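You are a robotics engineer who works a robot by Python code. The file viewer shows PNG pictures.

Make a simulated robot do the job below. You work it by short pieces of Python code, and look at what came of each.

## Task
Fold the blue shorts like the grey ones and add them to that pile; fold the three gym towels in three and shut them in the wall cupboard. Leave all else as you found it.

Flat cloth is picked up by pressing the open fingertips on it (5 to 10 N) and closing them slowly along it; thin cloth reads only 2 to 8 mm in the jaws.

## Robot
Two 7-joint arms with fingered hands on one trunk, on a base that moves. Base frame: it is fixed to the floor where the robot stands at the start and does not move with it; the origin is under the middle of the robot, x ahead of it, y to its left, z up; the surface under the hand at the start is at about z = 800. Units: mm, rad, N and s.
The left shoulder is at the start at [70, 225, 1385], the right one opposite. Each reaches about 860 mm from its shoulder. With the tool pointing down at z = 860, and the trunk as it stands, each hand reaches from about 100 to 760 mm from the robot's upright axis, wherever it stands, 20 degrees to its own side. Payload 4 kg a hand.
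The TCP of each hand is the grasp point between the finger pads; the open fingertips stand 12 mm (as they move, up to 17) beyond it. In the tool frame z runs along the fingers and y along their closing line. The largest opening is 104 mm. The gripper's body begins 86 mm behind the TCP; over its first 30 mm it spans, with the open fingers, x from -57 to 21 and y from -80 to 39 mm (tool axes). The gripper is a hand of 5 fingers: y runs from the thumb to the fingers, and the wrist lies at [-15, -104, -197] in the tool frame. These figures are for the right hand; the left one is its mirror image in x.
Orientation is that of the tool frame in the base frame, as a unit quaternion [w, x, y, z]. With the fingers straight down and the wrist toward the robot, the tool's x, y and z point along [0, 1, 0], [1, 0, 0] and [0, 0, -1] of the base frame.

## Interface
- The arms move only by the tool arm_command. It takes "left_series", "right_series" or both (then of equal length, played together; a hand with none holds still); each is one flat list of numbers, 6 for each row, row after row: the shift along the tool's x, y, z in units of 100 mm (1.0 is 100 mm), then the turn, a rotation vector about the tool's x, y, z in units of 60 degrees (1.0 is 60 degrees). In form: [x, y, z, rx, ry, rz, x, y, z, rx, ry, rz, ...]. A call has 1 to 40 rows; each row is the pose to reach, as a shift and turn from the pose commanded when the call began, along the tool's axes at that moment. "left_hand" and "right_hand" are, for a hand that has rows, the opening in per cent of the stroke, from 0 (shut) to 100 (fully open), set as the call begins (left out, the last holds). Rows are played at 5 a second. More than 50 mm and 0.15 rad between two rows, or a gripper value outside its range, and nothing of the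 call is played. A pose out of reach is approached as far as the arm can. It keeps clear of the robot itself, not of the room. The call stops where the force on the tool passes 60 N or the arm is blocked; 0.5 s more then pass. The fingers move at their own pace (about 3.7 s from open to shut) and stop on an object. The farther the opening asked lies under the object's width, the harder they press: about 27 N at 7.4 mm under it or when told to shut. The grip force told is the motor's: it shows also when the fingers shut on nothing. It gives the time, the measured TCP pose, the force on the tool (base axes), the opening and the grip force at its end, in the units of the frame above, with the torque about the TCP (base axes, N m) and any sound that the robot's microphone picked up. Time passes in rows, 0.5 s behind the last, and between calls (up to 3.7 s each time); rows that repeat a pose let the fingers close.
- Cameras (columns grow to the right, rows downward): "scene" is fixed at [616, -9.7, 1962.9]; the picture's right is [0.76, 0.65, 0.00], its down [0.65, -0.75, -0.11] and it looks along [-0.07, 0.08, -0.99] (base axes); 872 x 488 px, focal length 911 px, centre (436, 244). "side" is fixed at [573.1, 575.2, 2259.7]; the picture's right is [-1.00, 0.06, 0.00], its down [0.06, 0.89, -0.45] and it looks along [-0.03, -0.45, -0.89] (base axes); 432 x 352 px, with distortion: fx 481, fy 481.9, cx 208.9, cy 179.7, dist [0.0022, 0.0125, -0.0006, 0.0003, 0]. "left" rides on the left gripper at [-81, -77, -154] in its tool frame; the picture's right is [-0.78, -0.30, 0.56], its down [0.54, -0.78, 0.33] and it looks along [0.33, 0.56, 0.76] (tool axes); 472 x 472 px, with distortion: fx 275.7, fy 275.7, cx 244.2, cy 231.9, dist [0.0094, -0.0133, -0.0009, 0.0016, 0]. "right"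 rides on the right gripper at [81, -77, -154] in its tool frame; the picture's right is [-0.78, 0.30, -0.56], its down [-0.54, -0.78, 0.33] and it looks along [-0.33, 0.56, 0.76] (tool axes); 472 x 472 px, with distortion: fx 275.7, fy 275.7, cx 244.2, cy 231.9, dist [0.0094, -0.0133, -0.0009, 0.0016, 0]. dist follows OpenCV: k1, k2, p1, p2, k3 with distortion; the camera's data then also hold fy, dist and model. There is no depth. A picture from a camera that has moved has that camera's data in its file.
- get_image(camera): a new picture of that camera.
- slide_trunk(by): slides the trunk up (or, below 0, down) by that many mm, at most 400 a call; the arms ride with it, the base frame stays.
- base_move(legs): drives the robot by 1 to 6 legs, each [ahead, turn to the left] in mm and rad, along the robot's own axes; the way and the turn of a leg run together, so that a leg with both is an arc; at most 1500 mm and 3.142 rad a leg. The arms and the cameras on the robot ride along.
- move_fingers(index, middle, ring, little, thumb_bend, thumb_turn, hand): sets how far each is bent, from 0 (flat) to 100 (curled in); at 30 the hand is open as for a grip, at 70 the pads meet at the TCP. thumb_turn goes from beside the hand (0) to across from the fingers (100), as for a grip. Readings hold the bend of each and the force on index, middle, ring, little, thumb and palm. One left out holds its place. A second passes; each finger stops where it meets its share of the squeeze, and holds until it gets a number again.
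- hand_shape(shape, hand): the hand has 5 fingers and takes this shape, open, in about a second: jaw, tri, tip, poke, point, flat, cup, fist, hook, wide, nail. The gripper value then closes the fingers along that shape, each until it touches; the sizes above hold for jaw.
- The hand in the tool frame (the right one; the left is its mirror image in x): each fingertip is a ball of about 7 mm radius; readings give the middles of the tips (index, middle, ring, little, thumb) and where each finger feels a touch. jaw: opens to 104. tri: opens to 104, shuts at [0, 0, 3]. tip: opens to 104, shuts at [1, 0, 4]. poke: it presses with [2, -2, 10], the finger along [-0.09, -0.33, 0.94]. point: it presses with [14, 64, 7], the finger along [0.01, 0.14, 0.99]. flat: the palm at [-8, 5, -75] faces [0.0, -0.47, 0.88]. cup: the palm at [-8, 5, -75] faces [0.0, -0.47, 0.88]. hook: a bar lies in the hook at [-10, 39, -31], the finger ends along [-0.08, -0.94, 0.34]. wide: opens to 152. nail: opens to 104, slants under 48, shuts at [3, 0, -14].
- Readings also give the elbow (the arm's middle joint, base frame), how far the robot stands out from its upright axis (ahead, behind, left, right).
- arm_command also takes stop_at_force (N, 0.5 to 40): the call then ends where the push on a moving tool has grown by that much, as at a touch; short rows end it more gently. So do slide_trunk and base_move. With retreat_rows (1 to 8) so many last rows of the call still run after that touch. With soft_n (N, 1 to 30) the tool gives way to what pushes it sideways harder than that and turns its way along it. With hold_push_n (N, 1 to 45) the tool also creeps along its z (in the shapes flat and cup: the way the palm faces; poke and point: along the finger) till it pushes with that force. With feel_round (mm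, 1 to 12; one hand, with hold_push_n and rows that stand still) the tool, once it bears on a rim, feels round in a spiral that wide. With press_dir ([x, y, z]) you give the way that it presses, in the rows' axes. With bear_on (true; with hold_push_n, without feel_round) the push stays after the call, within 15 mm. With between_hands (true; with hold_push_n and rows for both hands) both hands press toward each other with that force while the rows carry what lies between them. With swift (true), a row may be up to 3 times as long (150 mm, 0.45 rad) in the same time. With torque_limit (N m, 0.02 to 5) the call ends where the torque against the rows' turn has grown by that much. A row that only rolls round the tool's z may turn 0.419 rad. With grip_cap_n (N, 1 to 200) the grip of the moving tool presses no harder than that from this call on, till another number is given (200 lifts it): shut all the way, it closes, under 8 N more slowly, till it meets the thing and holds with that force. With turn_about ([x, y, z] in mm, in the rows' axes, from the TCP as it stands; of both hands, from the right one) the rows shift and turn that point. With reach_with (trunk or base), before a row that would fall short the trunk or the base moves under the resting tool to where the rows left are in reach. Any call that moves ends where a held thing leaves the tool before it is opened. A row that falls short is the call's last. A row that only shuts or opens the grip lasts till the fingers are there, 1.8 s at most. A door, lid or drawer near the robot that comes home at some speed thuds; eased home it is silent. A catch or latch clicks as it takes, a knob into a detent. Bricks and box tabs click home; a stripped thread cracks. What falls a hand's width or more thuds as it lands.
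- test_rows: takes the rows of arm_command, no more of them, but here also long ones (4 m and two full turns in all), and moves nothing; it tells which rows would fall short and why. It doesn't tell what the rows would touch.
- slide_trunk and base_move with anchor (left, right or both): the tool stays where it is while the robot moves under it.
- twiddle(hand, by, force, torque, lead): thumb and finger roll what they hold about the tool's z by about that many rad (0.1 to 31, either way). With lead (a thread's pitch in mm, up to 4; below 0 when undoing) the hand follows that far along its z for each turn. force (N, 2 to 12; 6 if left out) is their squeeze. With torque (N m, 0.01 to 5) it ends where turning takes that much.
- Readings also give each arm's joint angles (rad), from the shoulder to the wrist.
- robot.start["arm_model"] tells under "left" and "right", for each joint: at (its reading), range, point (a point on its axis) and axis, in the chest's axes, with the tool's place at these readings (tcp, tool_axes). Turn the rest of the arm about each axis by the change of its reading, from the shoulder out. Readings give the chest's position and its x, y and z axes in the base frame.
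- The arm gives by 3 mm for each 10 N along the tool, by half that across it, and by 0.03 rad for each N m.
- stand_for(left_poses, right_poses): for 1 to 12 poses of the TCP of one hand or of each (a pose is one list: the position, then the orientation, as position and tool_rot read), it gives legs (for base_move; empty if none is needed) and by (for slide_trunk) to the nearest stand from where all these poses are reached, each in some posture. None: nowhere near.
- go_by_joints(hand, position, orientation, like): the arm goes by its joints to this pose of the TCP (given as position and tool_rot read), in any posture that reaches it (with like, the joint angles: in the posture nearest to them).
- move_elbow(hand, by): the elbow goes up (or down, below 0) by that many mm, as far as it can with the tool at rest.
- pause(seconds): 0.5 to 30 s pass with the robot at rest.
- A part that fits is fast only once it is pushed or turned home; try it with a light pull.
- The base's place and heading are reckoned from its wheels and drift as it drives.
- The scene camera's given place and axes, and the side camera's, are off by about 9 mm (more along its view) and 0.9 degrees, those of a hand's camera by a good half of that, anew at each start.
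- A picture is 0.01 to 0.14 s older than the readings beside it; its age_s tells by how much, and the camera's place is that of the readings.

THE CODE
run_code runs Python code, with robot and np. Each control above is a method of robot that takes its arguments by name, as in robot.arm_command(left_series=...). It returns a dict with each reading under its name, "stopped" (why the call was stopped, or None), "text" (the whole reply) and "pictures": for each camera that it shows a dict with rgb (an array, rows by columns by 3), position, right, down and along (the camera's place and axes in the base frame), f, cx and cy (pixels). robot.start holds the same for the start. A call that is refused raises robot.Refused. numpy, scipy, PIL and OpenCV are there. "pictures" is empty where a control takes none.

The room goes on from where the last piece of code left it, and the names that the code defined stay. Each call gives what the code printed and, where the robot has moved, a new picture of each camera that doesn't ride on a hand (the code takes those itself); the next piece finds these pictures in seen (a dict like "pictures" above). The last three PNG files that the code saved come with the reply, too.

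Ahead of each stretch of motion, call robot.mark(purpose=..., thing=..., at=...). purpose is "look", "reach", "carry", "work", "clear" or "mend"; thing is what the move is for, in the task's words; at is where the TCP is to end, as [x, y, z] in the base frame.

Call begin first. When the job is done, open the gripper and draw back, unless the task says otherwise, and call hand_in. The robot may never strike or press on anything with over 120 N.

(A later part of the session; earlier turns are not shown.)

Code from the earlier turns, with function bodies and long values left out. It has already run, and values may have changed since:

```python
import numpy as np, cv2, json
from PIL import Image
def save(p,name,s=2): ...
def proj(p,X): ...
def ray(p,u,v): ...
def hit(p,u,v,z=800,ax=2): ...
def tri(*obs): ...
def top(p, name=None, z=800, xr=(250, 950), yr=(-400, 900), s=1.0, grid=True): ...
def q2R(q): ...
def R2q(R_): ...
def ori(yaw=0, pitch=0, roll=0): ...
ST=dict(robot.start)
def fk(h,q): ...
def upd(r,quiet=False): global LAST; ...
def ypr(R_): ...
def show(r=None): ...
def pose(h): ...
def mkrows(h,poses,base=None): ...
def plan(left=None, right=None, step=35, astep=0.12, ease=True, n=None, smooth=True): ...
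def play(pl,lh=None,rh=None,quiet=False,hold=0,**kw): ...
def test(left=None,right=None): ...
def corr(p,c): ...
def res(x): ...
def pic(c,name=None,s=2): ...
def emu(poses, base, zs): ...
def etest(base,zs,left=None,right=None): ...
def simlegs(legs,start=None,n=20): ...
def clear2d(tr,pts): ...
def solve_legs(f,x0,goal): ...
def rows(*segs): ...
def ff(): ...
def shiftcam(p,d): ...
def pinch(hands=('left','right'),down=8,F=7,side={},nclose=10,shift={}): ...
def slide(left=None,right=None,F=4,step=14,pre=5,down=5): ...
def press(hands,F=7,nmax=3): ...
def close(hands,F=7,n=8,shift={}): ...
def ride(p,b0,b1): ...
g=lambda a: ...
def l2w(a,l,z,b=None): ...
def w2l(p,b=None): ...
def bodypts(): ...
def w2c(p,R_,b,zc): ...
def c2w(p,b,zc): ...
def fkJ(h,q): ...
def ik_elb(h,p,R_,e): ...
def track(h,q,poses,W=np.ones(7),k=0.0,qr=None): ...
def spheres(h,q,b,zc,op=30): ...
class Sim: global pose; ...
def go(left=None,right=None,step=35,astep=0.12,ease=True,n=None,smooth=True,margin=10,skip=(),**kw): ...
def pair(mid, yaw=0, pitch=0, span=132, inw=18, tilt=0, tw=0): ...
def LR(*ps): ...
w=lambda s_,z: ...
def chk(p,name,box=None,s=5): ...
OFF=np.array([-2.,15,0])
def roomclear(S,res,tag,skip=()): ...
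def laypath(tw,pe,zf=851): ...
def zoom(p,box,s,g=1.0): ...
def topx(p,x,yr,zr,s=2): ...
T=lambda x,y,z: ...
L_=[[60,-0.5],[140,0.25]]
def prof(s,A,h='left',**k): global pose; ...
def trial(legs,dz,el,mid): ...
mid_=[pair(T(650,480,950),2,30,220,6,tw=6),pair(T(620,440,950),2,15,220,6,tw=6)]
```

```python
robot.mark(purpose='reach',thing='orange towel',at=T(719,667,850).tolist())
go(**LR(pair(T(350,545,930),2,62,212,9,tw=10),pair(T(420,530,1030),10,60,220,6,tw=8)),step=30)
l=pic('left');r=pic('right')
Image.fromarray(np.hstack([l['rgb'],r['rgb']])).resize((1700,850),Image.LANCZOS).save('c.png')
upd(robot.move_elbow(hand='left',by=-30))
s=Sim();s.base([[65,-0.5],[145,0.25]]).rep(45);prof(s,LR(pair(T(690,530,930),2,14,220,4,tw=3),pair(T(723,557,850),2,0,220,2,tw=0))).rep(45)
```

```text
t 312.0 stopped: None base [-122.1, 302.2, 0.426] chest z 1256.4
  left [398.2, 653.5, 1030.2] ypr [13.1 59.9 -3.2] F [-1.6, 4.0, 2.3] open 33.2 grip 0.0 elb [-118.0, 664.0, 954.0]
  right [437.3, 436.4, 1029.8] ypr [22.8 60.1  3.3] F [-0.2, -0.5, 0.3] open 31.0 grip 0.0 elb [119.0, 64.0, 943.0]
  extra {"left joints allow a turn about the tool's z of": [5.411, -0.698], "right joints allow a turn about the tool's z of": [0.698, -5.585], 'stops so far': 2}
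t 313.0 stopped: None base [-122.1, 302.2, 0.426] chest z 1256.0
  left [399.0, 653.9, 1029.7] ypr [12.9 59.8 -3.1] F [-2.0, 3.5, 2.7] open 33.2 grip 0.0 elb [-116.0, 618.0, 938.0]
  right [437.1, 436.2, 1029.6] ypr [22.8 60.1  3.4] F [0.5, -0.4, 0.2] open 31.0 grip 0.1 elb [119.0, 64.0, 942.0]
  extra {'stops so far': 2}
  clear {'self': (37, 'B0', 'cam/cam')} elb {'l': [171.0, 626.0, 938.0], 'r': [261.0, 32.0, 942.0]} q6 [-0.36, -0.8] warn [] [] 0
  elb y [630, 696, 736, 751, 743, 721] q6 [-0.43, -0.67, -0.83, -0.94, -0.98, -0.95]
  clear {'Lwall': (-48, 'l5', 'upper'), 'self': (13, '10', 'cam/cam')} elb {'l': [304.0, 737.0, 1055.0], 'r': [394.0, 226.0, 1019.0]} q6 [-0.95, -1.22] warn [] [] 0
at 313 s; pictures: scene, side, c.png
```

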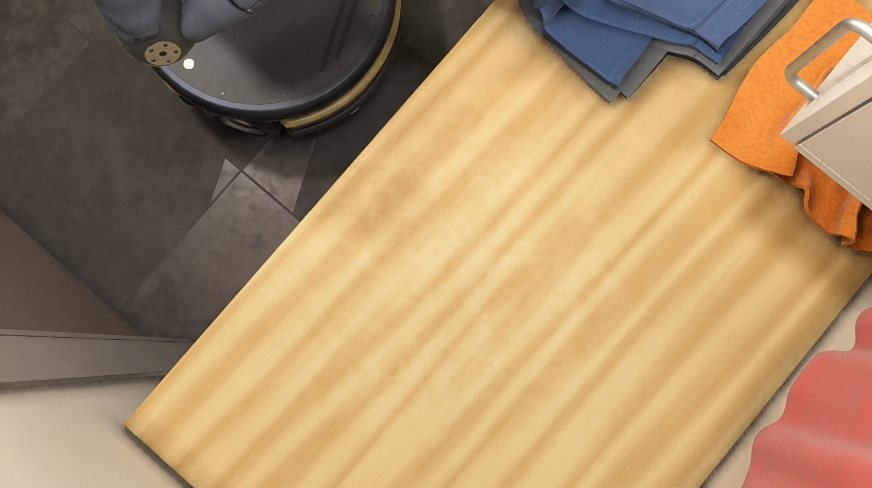

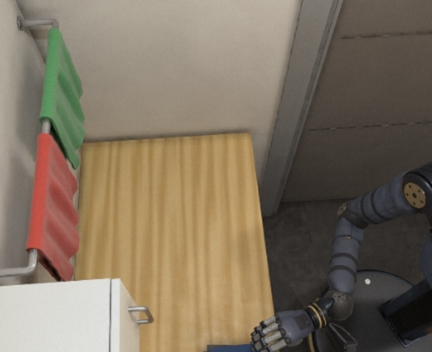

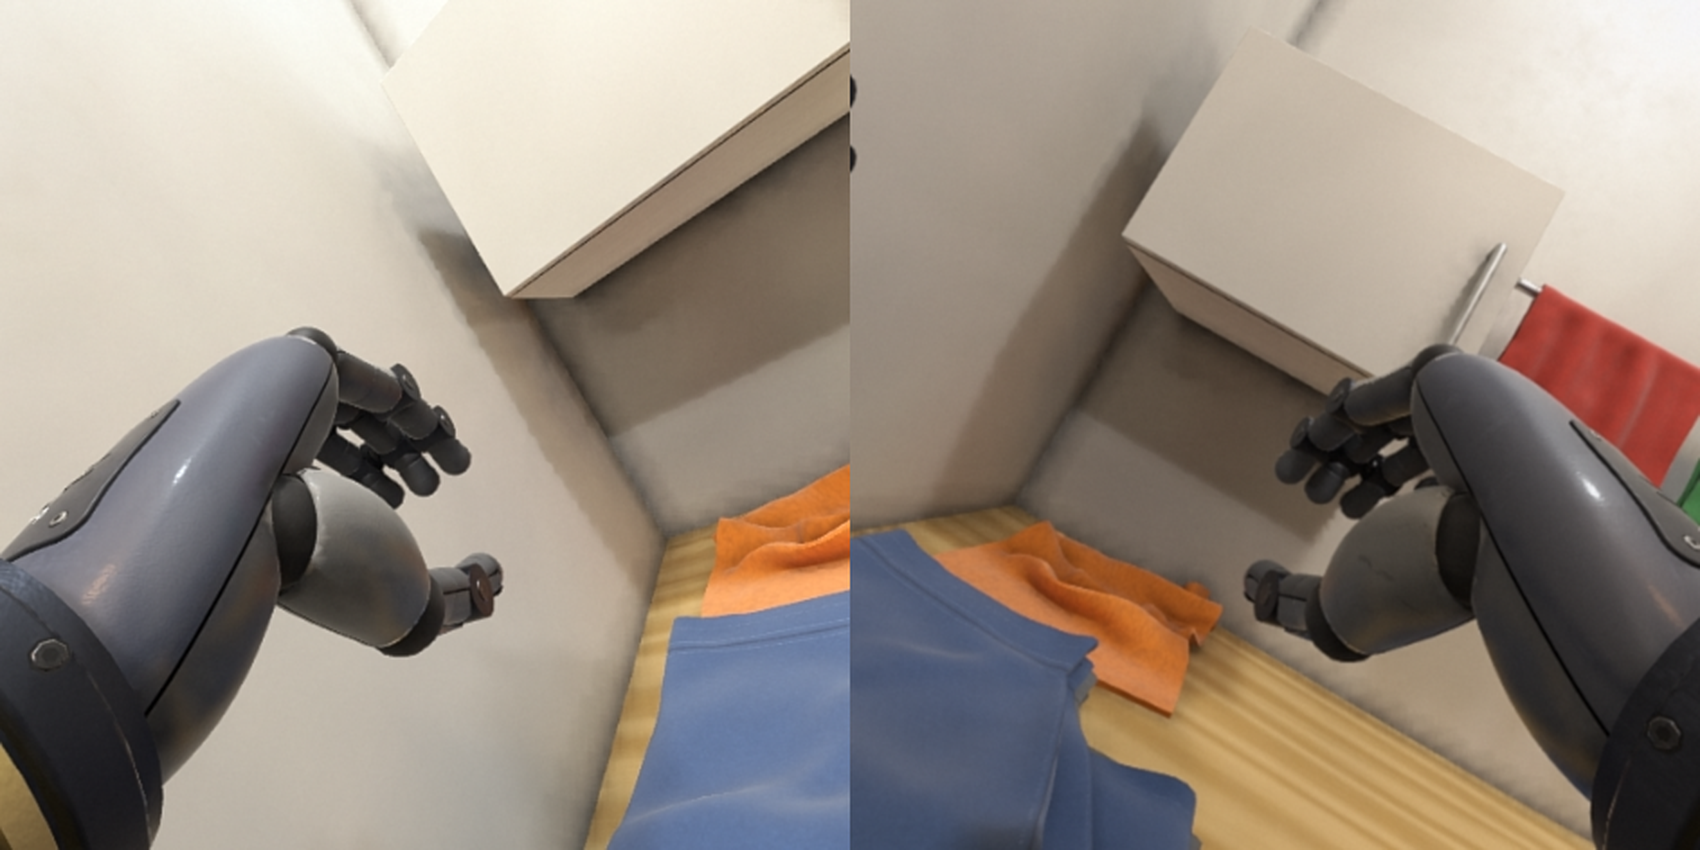

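```python
upd(robot.base_move(legs=[[65,-0.5],[145,0.25]]))
S2=pic('scene');chk(S2,'a.png')
for el0,el1,m in((0,-200,(640,440,960,20)),(-200,0,(690,530,930,14)),(0,-200,(650,460,960,35))):
    s=Sim();print('=',el0,el1,m)
    if el0:s.elbow('left',el0)
    prof(s,LR(pair(T(*m[:3]),2,m[3],220,4,tw=3)))
    if el1:s.elbow('left',el1)
    prof(s,LR(pair(T(705,550,900),2,5,220,3,tw=1),pair(T(723,557,850),2,0,220,2,tw=0))).rep(45)
```

```text
t 316.4 stopped: None base [90.1, 318.2, 0.168] chest z 1256.1
  left [681.6, 527.7, 1030.4] ypr [-1.9 59.9 -3.1] F [-0.3, 4.3, 5.2] open 33.2 grip 0.1 elb [175.0, 624.0, 938.0]
  right [663.6, 306.7, 1030.0] ypr [ 8.  60.2  3.3] F [0.2, -0.5, 0.2] open 31.0 grip 0.1 elb [261.0, 29.0, 942.0]
  extra {'stops so far': 2}
box (617, 0, 872, 224) mm/px 0.233
= 0 -200 (640, 440, 960, 20)
  elb y [623, 667, 692, 700] q6 [-0.44, -0.74, -1.01, -1.16]
  elb y [557, 599, 617, 617] q6 [-1.24, -1.28, -1.24, -1.16]
  clear {'Lwall': (-4, 'l6', 'upper'), 'self': (13, '6', 'cam/cam')} elb {'l': [312.0, 633.0, 999.0], 'r': [399.0, 221.0, 1021.0]} q6 [-1.16, -1.23] warn [] [] 0
= -200 0 (690, 530, 930, 14)
  elb y [557, 594, 629, 654] q6 [-0.37, -0.64, -0.9, -1.09]
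  elb y [663, 662] q6 [-1.16, -1.14]
  clear {'Lwall': (16, 'l3', 'palm'), 'self': (13, '3', 'cam/cam')} elb {'l': [305.0, 674.0, 1010.0], 'r': [396.0, 224.0, 1020.0]} q6 [-1.1, -1.22] warn [] [] 0
= 0 -200 (650, 460, 960, 35)
  elb y [624, 675, 700] q6 [-0.42, -0.67, -0.8]
  elb y [556, 601, 622, 622] q6 [-0.9, -1.13, -1.24, -1.15]
  clear {'Lwall': (-5, 'l4', 'upper'), 'self': (13, '6', 'cam/cam')} elb {'l': [311.0, 637.0, 1000.0], 'r': [394.0, 227.0, 1019.0]} q6 [-1.15, -1.22] warn [] [] 0
at 316 s; pictures: scene, side, a.png
```

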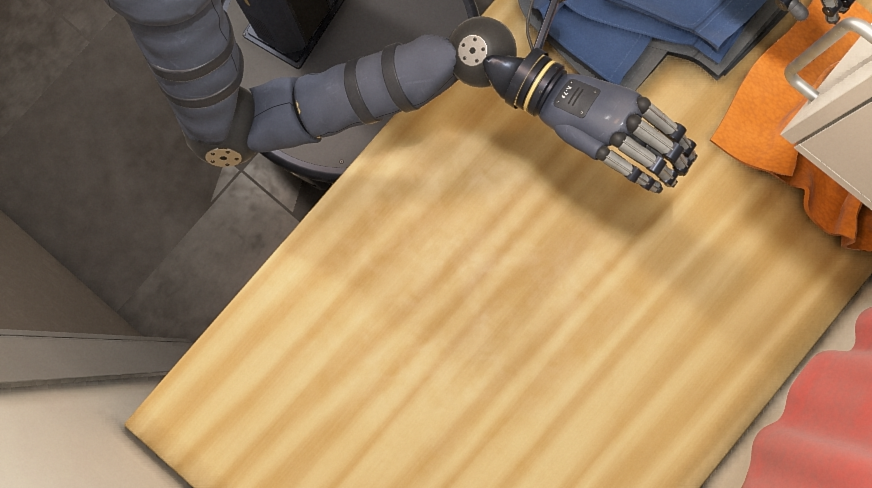

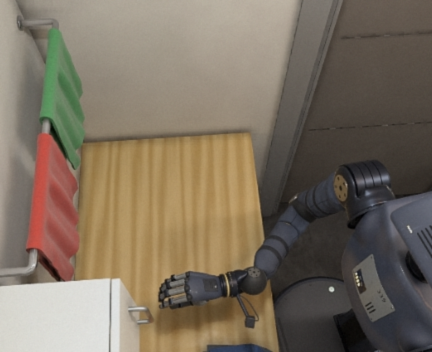

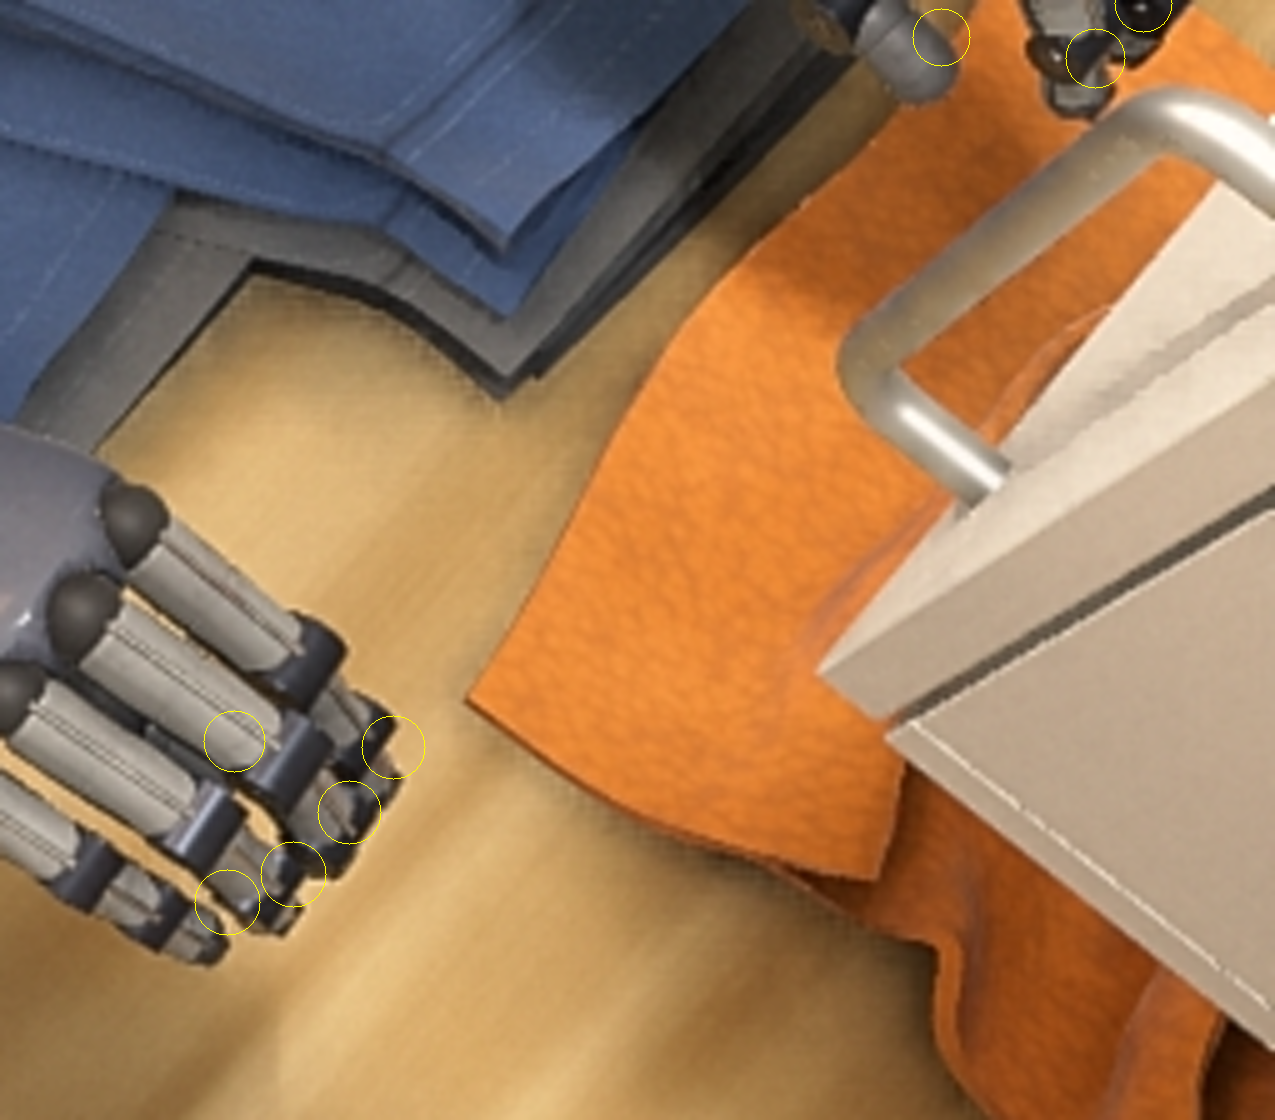

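```python
OFF=np.array([0.,9,0])
upd(robot.move_elbow(hand='left',by=-40))
s=Sim();prof(s,LR(pair(T(690,530,930),2,14,220,4,tw=3),pair(T(723,557,850),2,0,220,2,tw=0))).rep(45)
print(ST['left_joint angles'])
```

```text
t 317.2 stopped: None base [90.0, 318.2, 0.168] chest z 1255.9
  left [682.2, 528.0, 1029.6] ypr [-1.8 59.9 -3.2] F [-0.9, 1.6, 3.5] open 33.2 grip 0.0 elb [171.0, 599.0, 933.0]
  right [664.3, 306.9, 1029.4] ypr [ 8.  60.2  3.3] F [0.5, -0.2, 0.3] open 31.0 grip 0.0 elb [261.0, 29.0, 942.0]
  extra {'left hand out of reach, approached as far as the arm can': 'row 1', 'stops so far': 2}
  elb y [606, 666, 705, 723, 721, 705] q6 [-0.4, -0.66, -0.86, -1.0, -1.05, -1.02]
  clear {'Lwall': (-30, 'l7', 'upper'), 'self': (13, '10', 'cam/cam')} elb {'l': [304.0, 714.0, 1034.0], 'r': [395.0, 221.0, 1018.0]} q6 [-1.02, -1.22] warn [] [] 0
[0.124, 0.129, -0.293, 1.901, -0.319, -0.323, 0.51]
at 317 s; pictures: scene, side
```

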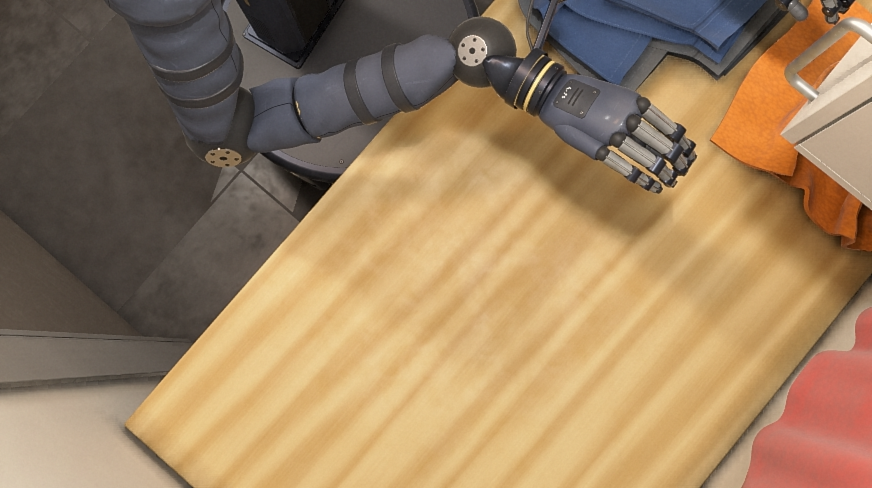

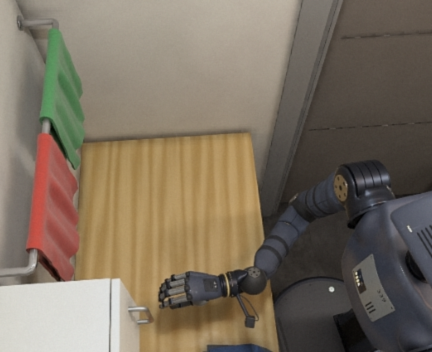

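```python
def etrack(h,way,s0=None,**k):
    s=s0 or Sim();global pose
    old=pose;pose=lambda h_:s.p[h_]
    try: pl=plan(**{h:way},**k)[h]
    finally: pose=old
    qs=track(h,s.q[h],[w2c(p,R_,s.b,s.zc) for p,R_ in pl])
    return np.array([c2w(fk(h,q)[2][3],s.b,s.zc)-OFF for q in qs]),np.array(qs)
res=[]
for yf in (0,6):
 for yw in (-15,0,15,30):
  for ro in (-15,0,15):
    for ym in (560,620):
        E,Q=etrack('left',[(T(690,ym,960),ori(yw,30,ro)),(T(712,660,900),ori(yf,5,0)),(T(719,667,815),ori(yf,0,0))])
        res.append((int(E[:,1].max()),int(E[-1,1]),yf,yw,ro,ym))
for r_ in sorted(res)[:14]: print(r_)
print([r_ for r_ in sorted(res) if r_[2]==0 and abs(r_[3])<=15 and abs(r_[4])<=15])
```

```text
(582, 582, 6, 30, 15, 560)
(594, 594, 0, 30, 15, 560)
(596, 596, 6, 30, 0, 560)
(602, 602, 6, 30, 15, 620)
(610, 609, 0, 30, 0, 560)
(615, 613, 6, 30, -15, 560)
(616, 614, 0, 30, 15, 620)
(620, 617, 6, 30, 0, 620)
(627, 623, 6, 15, 15, 560)
(632, 627, 0, 30, -15, 560)
(635, 629, 0, 30, 0, 620)
(640, 633, 6, 30, -15, 620)
(642, 635, 0, 15, 15, 560)
(648, 640, 6, 15, 0, 560)
[(642, 635, 0, 15, 15, 560), (663, 651, 0, 15, 0, 560), (666, 654, 0, 15, 15, 620), (683, 668, 0, 15, -15, 560), (685, 669, 0, 15, 0, 620), (695, 675, 0, 0, 15, 560), (706, 684, 0, 15, -15, 620), (714, 690, 0, 0, 0, 560), (720, 691, 0, 0, 15, 620), (731, 702, 0, 0, -15, 560), (738, 704, 0, 0, 0, 620), (747, 710, 0, -15, 15, 560), (756, 715, 0, 0, -15, 620), (762, 721, 0, -15, 0, 560), (776, 730, 0, -15, -15, 560), (782, 723, 0, -15, 15, 620), (800, 733, 0, -15, 0, 620), (815, 743, 0, -15, -15, 620)]
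at 317 s; pictures: none, as the robot has not moved
```

```python
A=dict(left=[(T(690,570,960),ori(21,30,5)),(T(708,655,905),ori(4,7,-1)),(T(716,665,872),ori(0,2,-2))],right=[(T(680,350,960),ori(18,30,5)),(T(718,435,905),ori(6,7,4)),(T(726,446,872),ori(4,2,3))])
s=Sim();prof(s,A).rep(45);test(**A)
robot.mark(purpose='reach',thing='orange towel',at=T(719,667,815).tolist())
go(**A,step=30,lh=32,rh=32)
l=pic('left');r=pic('right');S2=pic('scene')
Image.fromarray(np.hstack([l['rgb'],r['rgb']])).resize((1700,850),Image.LANCZOS).save('c.png')
Image.fromarray(np.hstack([top(p_,None,z=804,xr=(620,980),yr=(380,770),s=2) for p_ in(l,r)])).save('b.png')
```

```text
elb y [584, 561, 540, 534, 585, 627, 638] q6 [-0.38, -0.62, -0.85, -1.04, -1.14, -1.2, -1.18]
  clear {'Lwall': (15, 'l12', 'fore'), 'self': (17, '9', 'cam/cam')} elb {'l': [305.0, 648.0, 999.0], 'r': [414.0, 191.0, 1021.0]} q6 [-1.18, -1.26] warn [] [] 0
every row is in reach
t 321.0 stopped: None base [90.1, 318.2, 0.168] chest z 1255.8
  left [713.6, 667.8, 874.3] ypr [-0.   2.2 -1.9] F [0.8, -0.1, 2.4] open 34.8 grip 0.1 elb [296.0, 702.0, 1020.0]
  right [726.2, 454.5, 871.7] ypr [4.  2.1 3.4] F [-0.7, -1.8, 0.6] open 32.5 grip 0.0 elb [433.0, 179.0, 1037.0]
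  extra {"left joints allow a turn about the tool's z of": [1.047, -1.92], "right joints allow a turn about the tool's z of": [0.524, -1.571], 'the left forearm leant on something, up to 52 N': '', 'hardest press of base, trunk or arm so far': '50 N', 'stops so far': 2}
at 321 s; hardest press of base, trunk or arm so far: 50 N; pictures: scene, side, c.png, b.png
```

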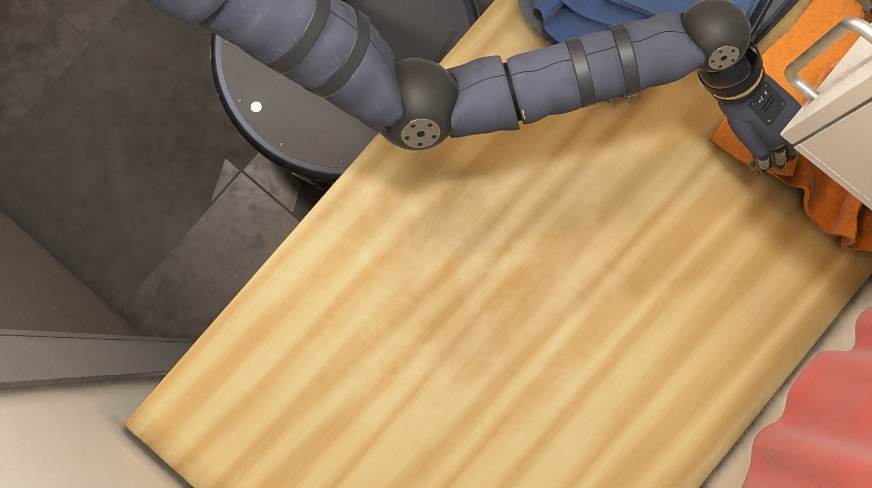

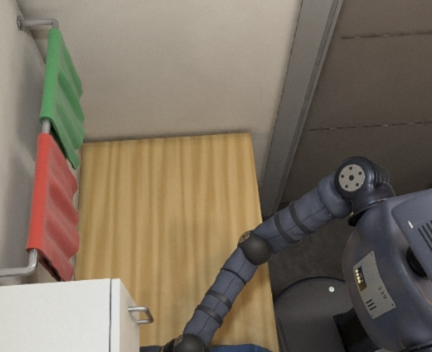

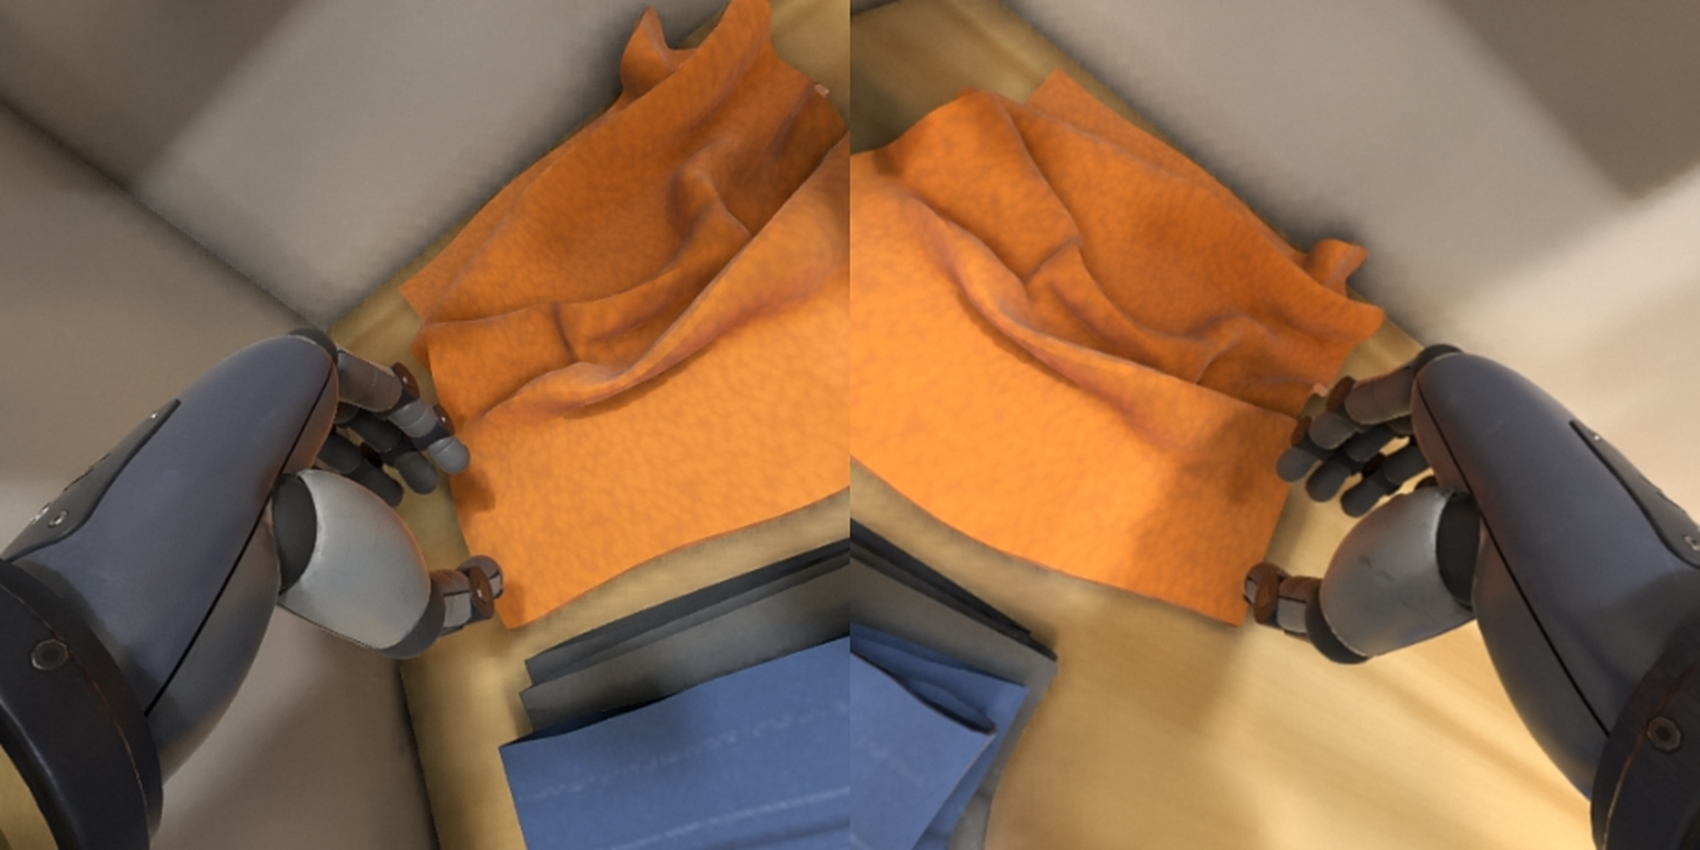

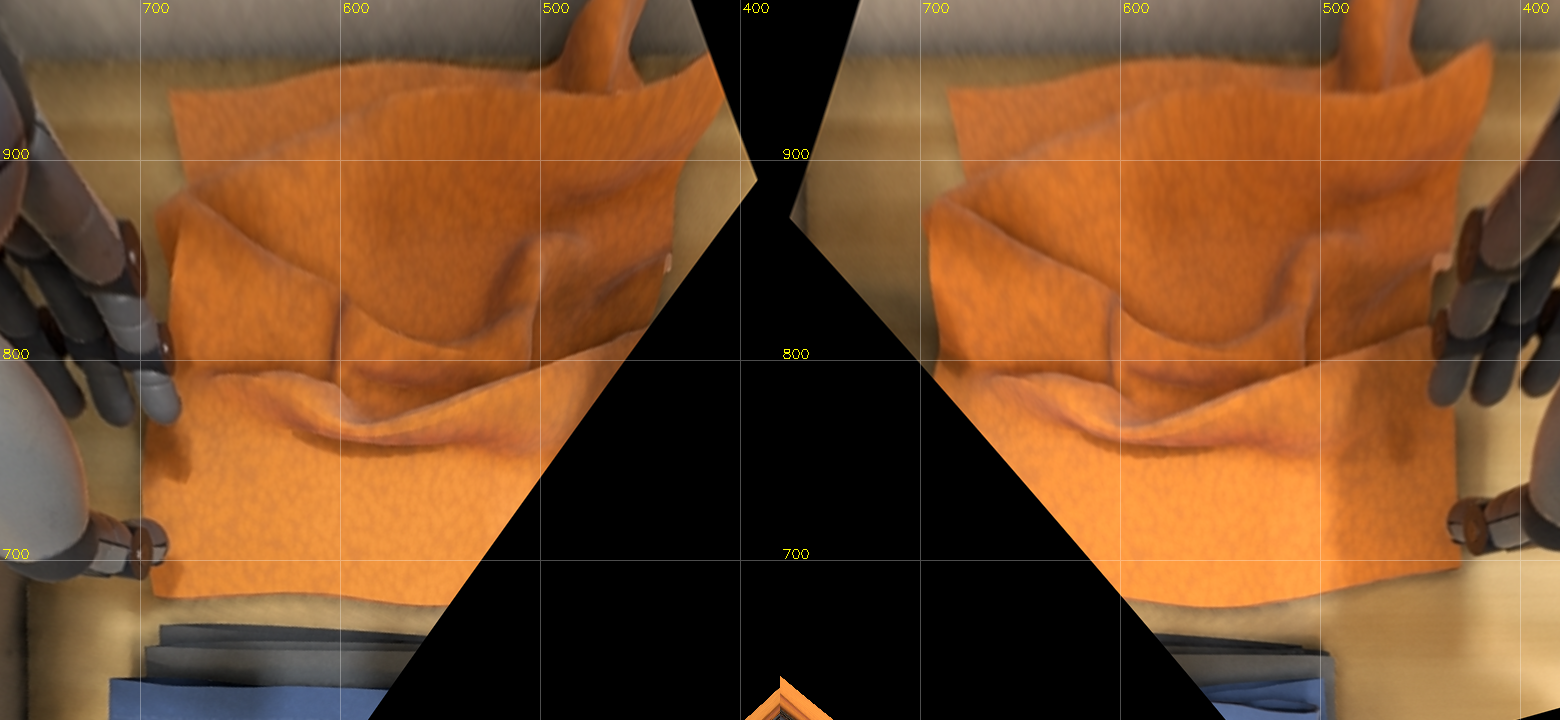

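```python
robot.mark(purpose='mend',thing='orange towel',at=pose('left')[0].tolist())
r=upd(robot.move_elbow(hand='left',by=-35));print(r['text'][:1500])
```

```text
t 322.1 stopped: None base [90.0, 318.2, 0.168] chest z 1255.9
  left [716.3, 674.1, 871.8] ypr [-0.   2.1 -2.1] F [0.4, -1.0, 0.4] open 34.8 grip 0.0 elb [304.0, 651.0, 1000.0]
  right [727.7, 459.8, 869.3] ypr [3.9 2.  3. ] F [0.3, -1.2, 1.6] open 32.5 grip 0.0 elb [433.0, 179.0, 1037.0]
  extra {'the left forearm leant on something, up to 28 N': '', 'hardest press of base, trunk or arm so far': '50 N', 'stops so far': 2}
time: 322.1
left_position: [716.3, 674.1, 871.8]
left_tool_rot: [0.026, 0.707, 0.707, 0.0]
left_contact_force: [0.4, -1.0, 0.4]
left_torque: [0.33, 0.42, 0.01]
left_opening: 34.8
left_gripper_force: 0.0
left_shape: jaw
left_bend: [57.0, 57.0, 57.0, 57.0, 57.0, 100.0]
left_finger forces: [0.0, 0.0, 0.0, 0.0, 0.1, 0.0]
left_fingertips: [[-6.3, 23.4, 4.3], [10.7, 22.1, 4.4], [28.2, 24.1, 0.1], [42.9, 26.3, -11.0], [0.9, -25.0, 2.8]]
left_joint angles: [0.6, 0.206, -0.106, 1.257, 0.36, -1.169, -0.129]
left_elbow: [304.0, 651.0, 1000.0]
right_position: [727.7, 459.8, 869.3]
right_tool_rot: [-0.007, 0.683, 0.73, 0.031]
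right_contact_force: [0.3, -1.2, 1.6]
right_torque: [0.24, 0.19, 0.1]
right_opening: 32.5
right_gripper_force: 0.0
right_shape: jaw
right_bend: [57.0, 57.0, 57.0, 57.0, 58.0, 100.0]
right_finger forces: [0.0, 0.0, 0.0, 0.0, 0.0, 0.0]
right_fingertips: [[5.5, 24.5, 4.3], [-10.7, 24.2, 4.1], [-28.1, 23.9, -0.1], [-41.5, 25.6, -12.1], [0.5, -24.5, 3.1]]
right_joint angles: [0.806, -0.038, -0.873, 1.121, 0.058, -1.248, 0.965]
right_elbow: [433.0, 179.0, 1037.0]
the left forearm leant on something, up to 28 N
trunk travel left (down, up): [-751.0, 189.0]
robot x, y, heading: [90.0, 318.2, 0.168]
stands out: [740.0, 270.0, 350.0, 310.0]
chest position: [88.0, 319.6, 1255.9]
chest axes: [[0.9855, 0.1699, -0.0003], [-0.1699, 0.9855, -0.0005], [0.0002, 0.0005, 1.0]]
hardest press of base, trunk or arm so far: 50 N
stops so far: 2
at 322 s; hardest press of base, trunk or arm so far: 50 N; pictures: scene, side
```

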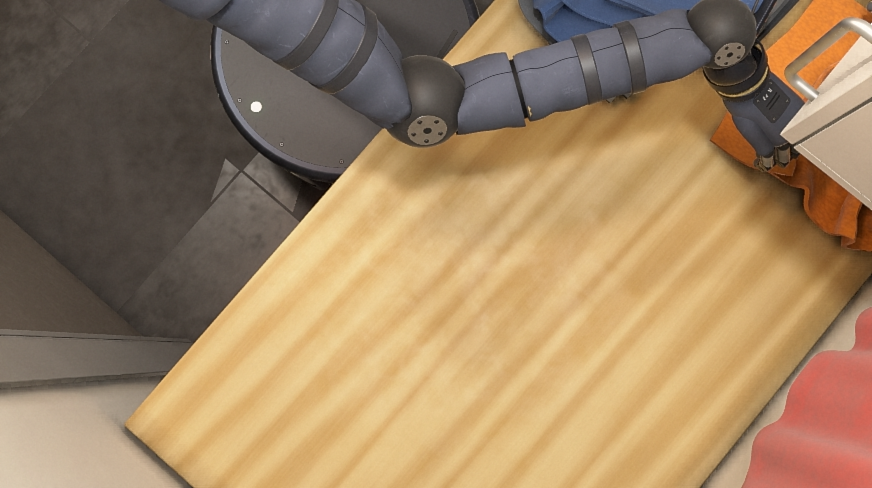

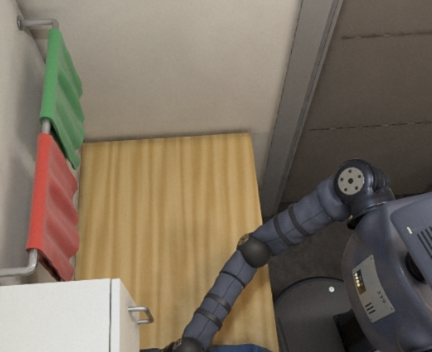

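```python
A=dict(left=[((715,672,816),ori(0,0,-1))],right=[((726,453,816),ori(4,0,2))])
s=Sim();prof(s,A,step=15).rep(45)
robot.mark(purpose='reach',thing='orange towel',at=[715,672,812])
go(**A,step=18)
press(['left','right'],7)
```

```text
elb y [640, 636, 633] q6 [-1.16, -1.1, -1.05]
  clear {'Lwall': (15, 'l0', 'fore'), 'self': (15, '4', 'cam/cam')} elb {'l': [304.0, 643.0, 996.0], 'r': [426.0, 184.0, 1031.0]} q6 [-1.05, -1.13] warn [] [] 0
t 324.3 stopped: None base [90.0, 318.2, 0.168] chest z 1255.7
  left [714.6, 671.5, 816.7] ypr [ 0.2 -0.1 -0.9] F [1.6, -0.7, -0.2] open 34.8 grip 0.0 elb [302.0, 652.0, 1000.0]
  right [724.2, 447.6, 819.0] ypr [ 4.1 -0.1  1.9] F [0.3, -0.3, 0.5] open 32.5 grip 0.2 elb [439.0, 169.0, 1041.0]
  extra {"left joints allow a turn about the tool's z of": [0.873, -1.571], "right joints allow a turn about the tool's z of": [0.698, -1.396], 'hardest press of base, trunk or arm so far': '50 N', 'stops so far': 2}
t 325.6 stopped: None base [90.0, 318.2, 0.168] chest z 1255.8
  left [715.2, 671.9, 814.5] ypr [ 0.2  0.3 -0.8] F [-0.2, -1.1, 6.8] open 31.9 grip 0.0 elb [303.0, 652.0, 1000.0]
  right [724.5, 448.3, 815.0] ypr [4.1 0.2 2. ] F [0.8, -1.4, 6.1] open 32.9 grip 0.1 elb [438.1, 171.0, 1040.0]
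at 326 s; hardest press of base, trunk or arm so far: 50 N; pictures: scene, side
```

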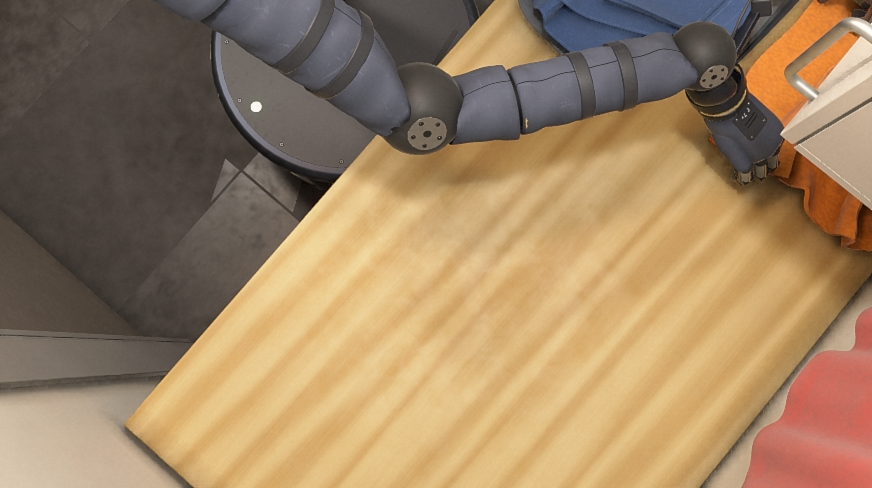

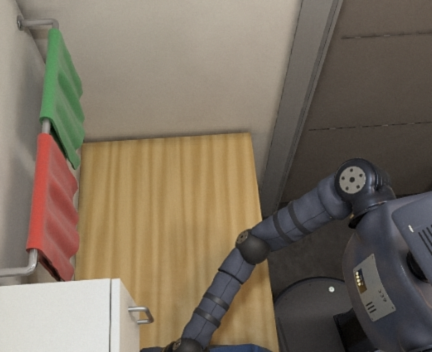

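```python
close(['left','right'],7,8)
robot.mark(purpose='carry',thing='orange towel',at=[712,665,875])
go(left=[((714,666,875),ori(0,2,-1))],right=[((720,443,875),ori(4,2,2))],step=20)
l=pic('left');r=pic('right')
Image.fromarray(np.hstack([l['rgb'],r['rgb']])).resize((1700,850),Image.LANCZOS).save('c.png')
```

```text
t 329.3 stopped: None base [90.0, 318.2, 0.168] chest z 1255.7
  left [714.7, 671.9, 814.5] ypr [ 0.2  0.2 -0.8] F [0.8, -0.9, 8.2] open 0.0 grip 26.5 elb [303.0, 652.0, 1000.0]
  right [723.5, 449.8, 815.1] ypr [4.3 0.2 2.2] F [-0.7, 0.1, 6.1] open 0.0 grip 26.9 elb [438.0, 172.0, 1040.0]
  extra {'left_mean force': [1.31, -1.02, 6.74], 'right_mean force': [-0.94, -0.55, 6.52], "left joints allow a turn about the tool's z of": [0.873, -1.571], "right joints allow a turn about the tool's z of": [0.524, -1.396], 'hardest press of base, trunk or arm so far': '50 N', 'stops so far': 2}
t 330.6 stopped: None base [90.0, 318.2, 0.168] chest z 1255.7
  left [714.3, 666.5, 870.8] ypr [ 0.1  1.7 -1.4] F [0.3, -1.2, 0.6] open 0.0 grip 27.5 elb [301.0, 658.0, 1001.0]
  right [721.0, 441.5, 870.4] ypr [3.8 1.8 1.6] F [-1.2, -0.9, -0.2] open 0.0 grip 27.1 elb [445.0, 153.0, 1044.0]
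  extra {"left joints allow a turn about the tool's z of": [1.222, -1.92], "right joints allow a turn about the tool's z of": [0.873, -1.745], 'hardest press of base, trunk or arm so far': '50 N', 'stops so far': 2}
at 331 s; hardest press of base, trunk or arm so far: 50 N; pictures: scene, side, c.png
```

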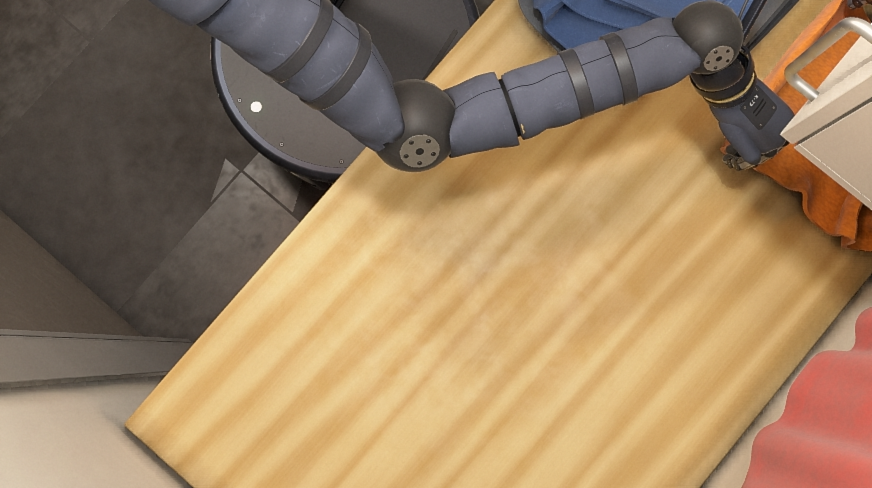

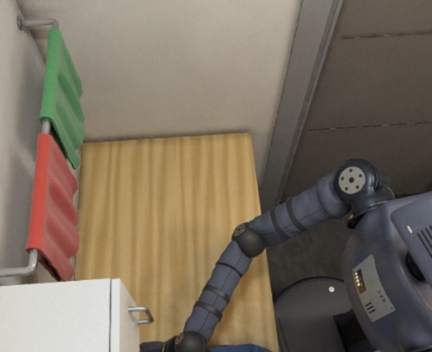

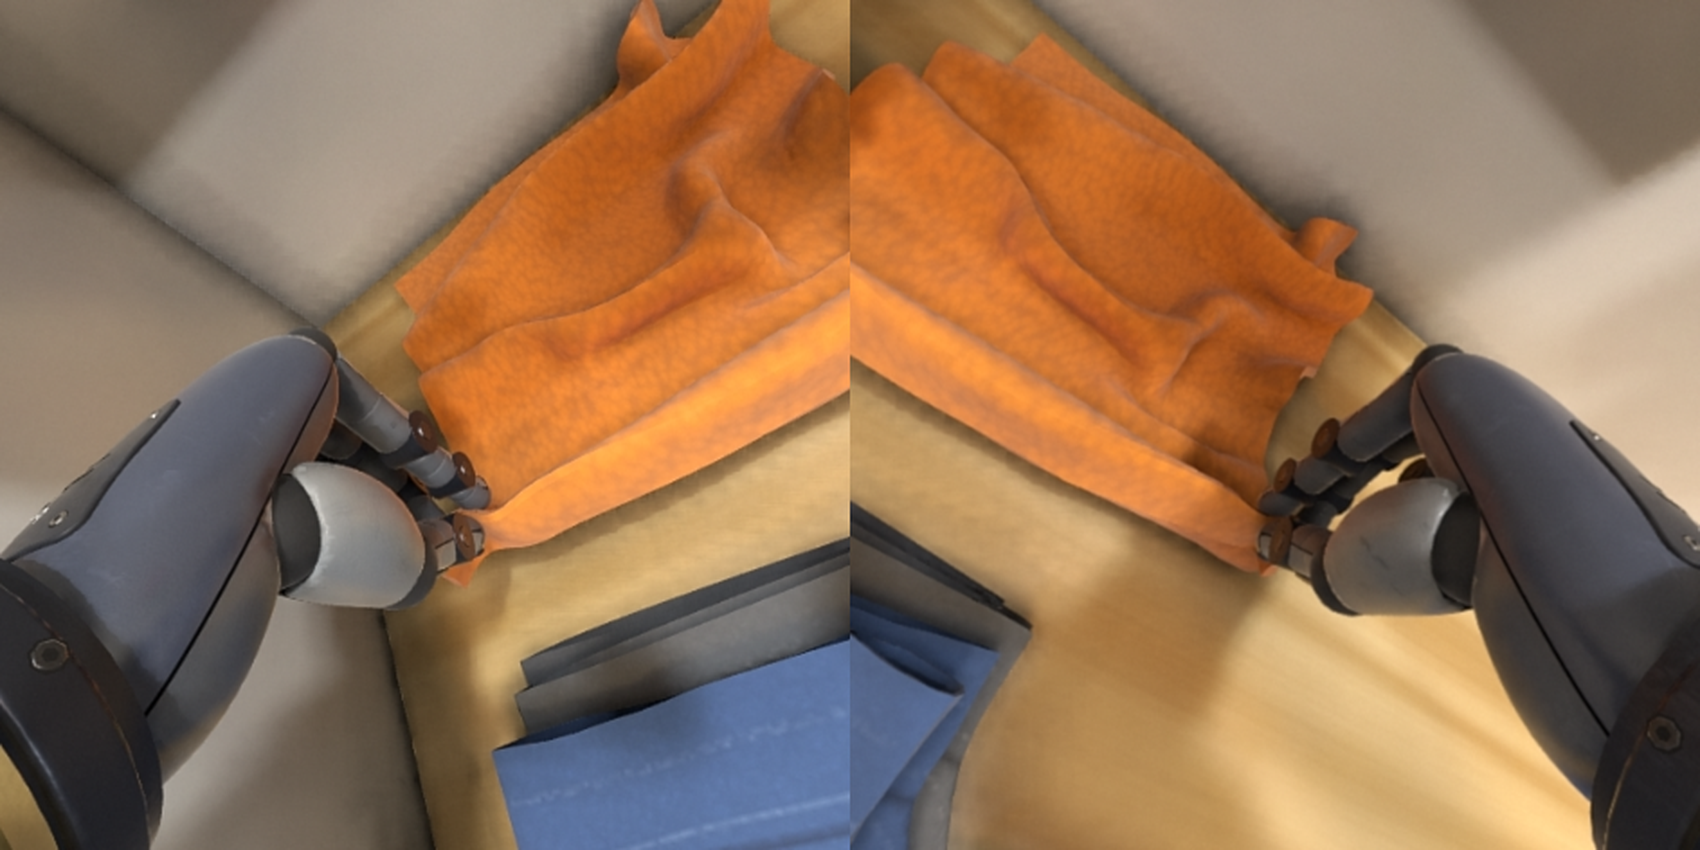

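```python
A=LR(pair(T(714,450,935),0,16,224,3,tw=3))
s=Sim();prof(s,A).rep(45)
robot.mark(purpose='carry',thing='orange towel',at=T(620,307,1270).tolist())
go(**A,step=28)
A=LR(pair(T(705,290,1010),0,28,224,3,tw=0),pair(T(675,200,1080),0,35,224,3,tw=0),pair(T(630,190,1170),0,40,224,3,tw=0))
s=Sim();prof(s,A).rep(45);s.trunk(100).rep(45);s.base([[-180,0.05],[-65,-0.22]]).rep(45);print(s.p['left'][0].round(),s.p['right'][0].round(),np.round(s.b,2));test(**A)
```

```text
elb y [642, 610] q6 [-1.17, -1.14]
  clear {'Lwall': (41, 'l0', 'fore'), 'self': (21, '0', 'cam/cam')} elb {'l': [275.0, 610.0, 969.0], 'r': [428.0, 41.0, 1029.0]} q6 [-1.13, -1.34] warn [] [] 0
t 332.5 stopped: None base [90.0, 318.2, 0.168] chest z 1255.6
  left [712.8, 569.8, 934.7] ypr [ 2.  16.1 -2.4] F [-0.1, 0.9, 1.2] open 0.0 grip 26.6 elb [274.0, 640.0, 977.0]
  right [714.0, 346.7, 934.4] ypr [ 3.9 15.9  3.2] F [0.5, -0.6, 0.4] open 0.0 grip 27.0 elb [428.0, 40.0, 1031.0]
  extra {"left joints allow a turn about the tool's z of": [2.443, -0.873], "right joints allow a turn about the tool's z of": [1.571, -3.84], 'hardest press of base, trunk or arm so far': '50 N', 'stops so far': 2}
  elb y [624, 596, 563, 530, 491, 473, 459] q6 [-1.11, -1.12, -1.13, -1.15, -1.19, -1.27, -1.39]
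  clear {'cup': (40, 'l9', 'fing'), 'handle': (25, 'l10', 'fing'), 'self': (22, '0', 'cam/cam')} elb {'l': [306.0, 464.0, 996.0], 'r': [278.0, -212.0, 1243.0]} q6 [-1.42, -1.12] warn ['r12:err0 j4', 'r13:err7 j4'] ['r13:err7 j4'] 2
  clear {'self': (26, 'T7', 'cam/cam')} elb {'l': [306.0, 464.0, 1096.0], 'r': [278.0, -212.0, 1343.0]} q6 [-1.42, -1.12] warn [] [] 0
  clear {'frame': (37, 'rB9', 'upper'), 'self': (26, 'B20', 'cam/cam')} elb {'l': [86.0, 384.0, 1096.0], 'r': [-56.0, -278.0, 1343.0]} q6 [-1.42, -1.12] warn [] [] 0
[ 380.  178. 1270.] [ 342.  -43. 1270.] [-151.13  276.69   -0.  ]
right hand would fall short: row 3 (row 3: joint 4 at its end (1 is at the shoulder); short by 6.0 mm and 0.0 rad; the last pose is in reach with the trunk moved by -50.0 mm; with reach_with the robot looks for a place from which the rows are in reach)
at 333 s; hardest press of base, trunk or arm so far: 50 N; pictures: scene, side
```

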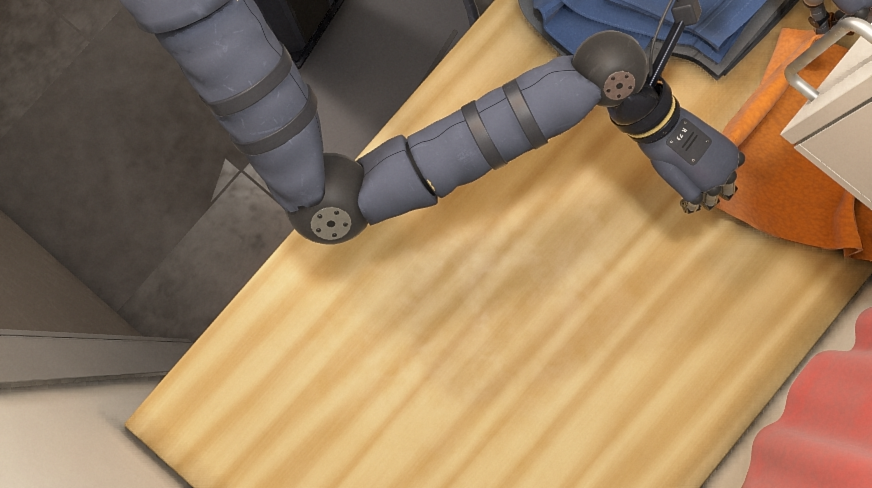

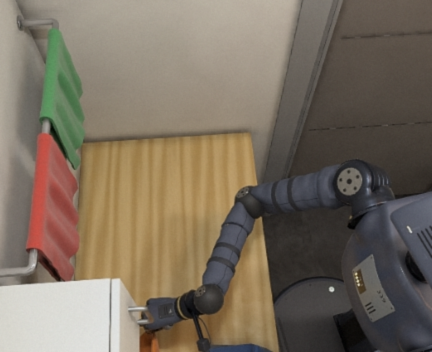

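```python
A=LR(pair(T(708,310,1000),0,26,224,3,tw=0),pair(T(685,215,1050),0,32,224,3,tw=0))
s=Sim();prof(s,A).rep(45);s.base([[-175,0.05],[-65,-0.25]],('left','right')).rep(45);print(np.round(s.b,2))
B=LR(pair(T(620,200,1170),0,42,224,3),pair(T(520,195,1275),0,45,224,3),pair(T(400,195,1275),0,35,224,3),pair(T(345,195,1240),0,30,224,3),pair(T(340,195,1170),0,30,224,3))
prof(s,B).rep(45)
prof(s,LR(pair(T(500,195,1080),0,35,224,3),pair(T(640,195,950),0,40,224,3),pair(T(510,195,822),0,30,224,3))).rep(45)
r=test(**A)
if 'every row' in r['text']:
    go(**A,step=28)
    upd(robot.base_move(legs=[[-175,0.05],[-65,-0.25]],anchor='both'))
    test(**B)
```

```text
elb y [624, 594, 558, 517, 493] q6 [-1.12, -1.13, -1.14, -1.17, -1.2]
  clear {'self': (22, '0', 'cam/cam')} elb {'l': [288.0, 502.0, 975.0], 'r': [323.0, -173.0, 1136.0]} q6 [-1.2, -1.1] warn [] [] 0
  clear {'self': (22, 'B0', 'cam/cam')} elb {'l': [211.0, 467.0, 1084.0], 'r': [209.0, -37.0, 1130.0]} q6 [-0.75, -0.65] warn [] [] 0
[-1.4629e+02  2.7862e+02 -3.0000e-02]
  elb y [459, 461, 462, 458, 452, 442, 424, 406, 425] q6 [-0.78, -0.9, -1.01, -1.2, -1.37, -1.62, -1.91, -2.01, -1.96]
  clear {'cup': (42, 'l1', 'fing'), 'handle': (23, 'l2', 'fing'), 'self': (21, '14', 'cam/cam')} elb {'l': [126.0, 443.0, 995.0], 'r': [96.0, -199.0, 1136.0]} q6 [-1.91, -1.62] warn ['l13:err6 j6', 'l14:err18 j6'] ['r17:err0 j4'] 5
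  elb y [438, 458, 472, 480, 478, 465, 453, 455, 464, 471] q6 [-1.86, -1.63, -1.4, -1.17, -0.92, -0.67, -0.51, -0.52, -0.57, -0.61]
  clear {'table': (36, 'l18', 'thumb'), 'self': (22, '0', 'cam/cam')} elb {'l': [44.0, 481.0, 946.0], 'r': [61.0, -93.0, 995.0]} q6 [-0.61, -0.59] warn ['r0:err0 j4'] ['r0:err0 j4'] 1
every row is in reach
t 335.5 stopped: None base [90.0, 318.2, 0.168] chest z 1256.6
  left [685.3, 336.4, 1050.2] ypr [-1.7 31.9 -2.9] F [1.1, 1.3, 1.0] open 0.0 grip 27.0 elb [334.0, 581.0, 1008.0]
  right [685.3, 112.3, 1050.0] ypr [ 1.7 32.   2.3] F [-0.2, -0.9, 0.9] open 0.0 grip 27.3 elb [322.0, -171.0, 1135.0]
  extra {"left joints allow a turn about the tool's z of": [4.189, -0.524], "right joints allow a turn about the tool's z of": [1.92, -0.698], 'hardest press of base, trunk or arm so far': '50 N', 'stops so far': 2}
t 342.5 stopped: None base [-150.9, 282.3, -0.032] chest z 1255.7
  left [683.3, 333.7, 1049.6] ypr [-1.8 32.1 -2.5] F [2.0, 0.8, 1.2] open 0.0 grip 27.3 elb [221.0, 506.0, 1107.0]
  right [682.2, 109.2, 1049.3] ypr [ 1.2 32.2  2.4] F [-0.1, -1.2, 0.2] open 0.0 grip 26.9 elb [204.0, -34.0, 1128.0]
  extra {'hardest press of base, trunk or arm so far': '50 N', 'stops so far': 2}
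every row is in reach
at 343 s; hardest press of base, trunk or arm so far: 50 N; pictures: scene, side
```

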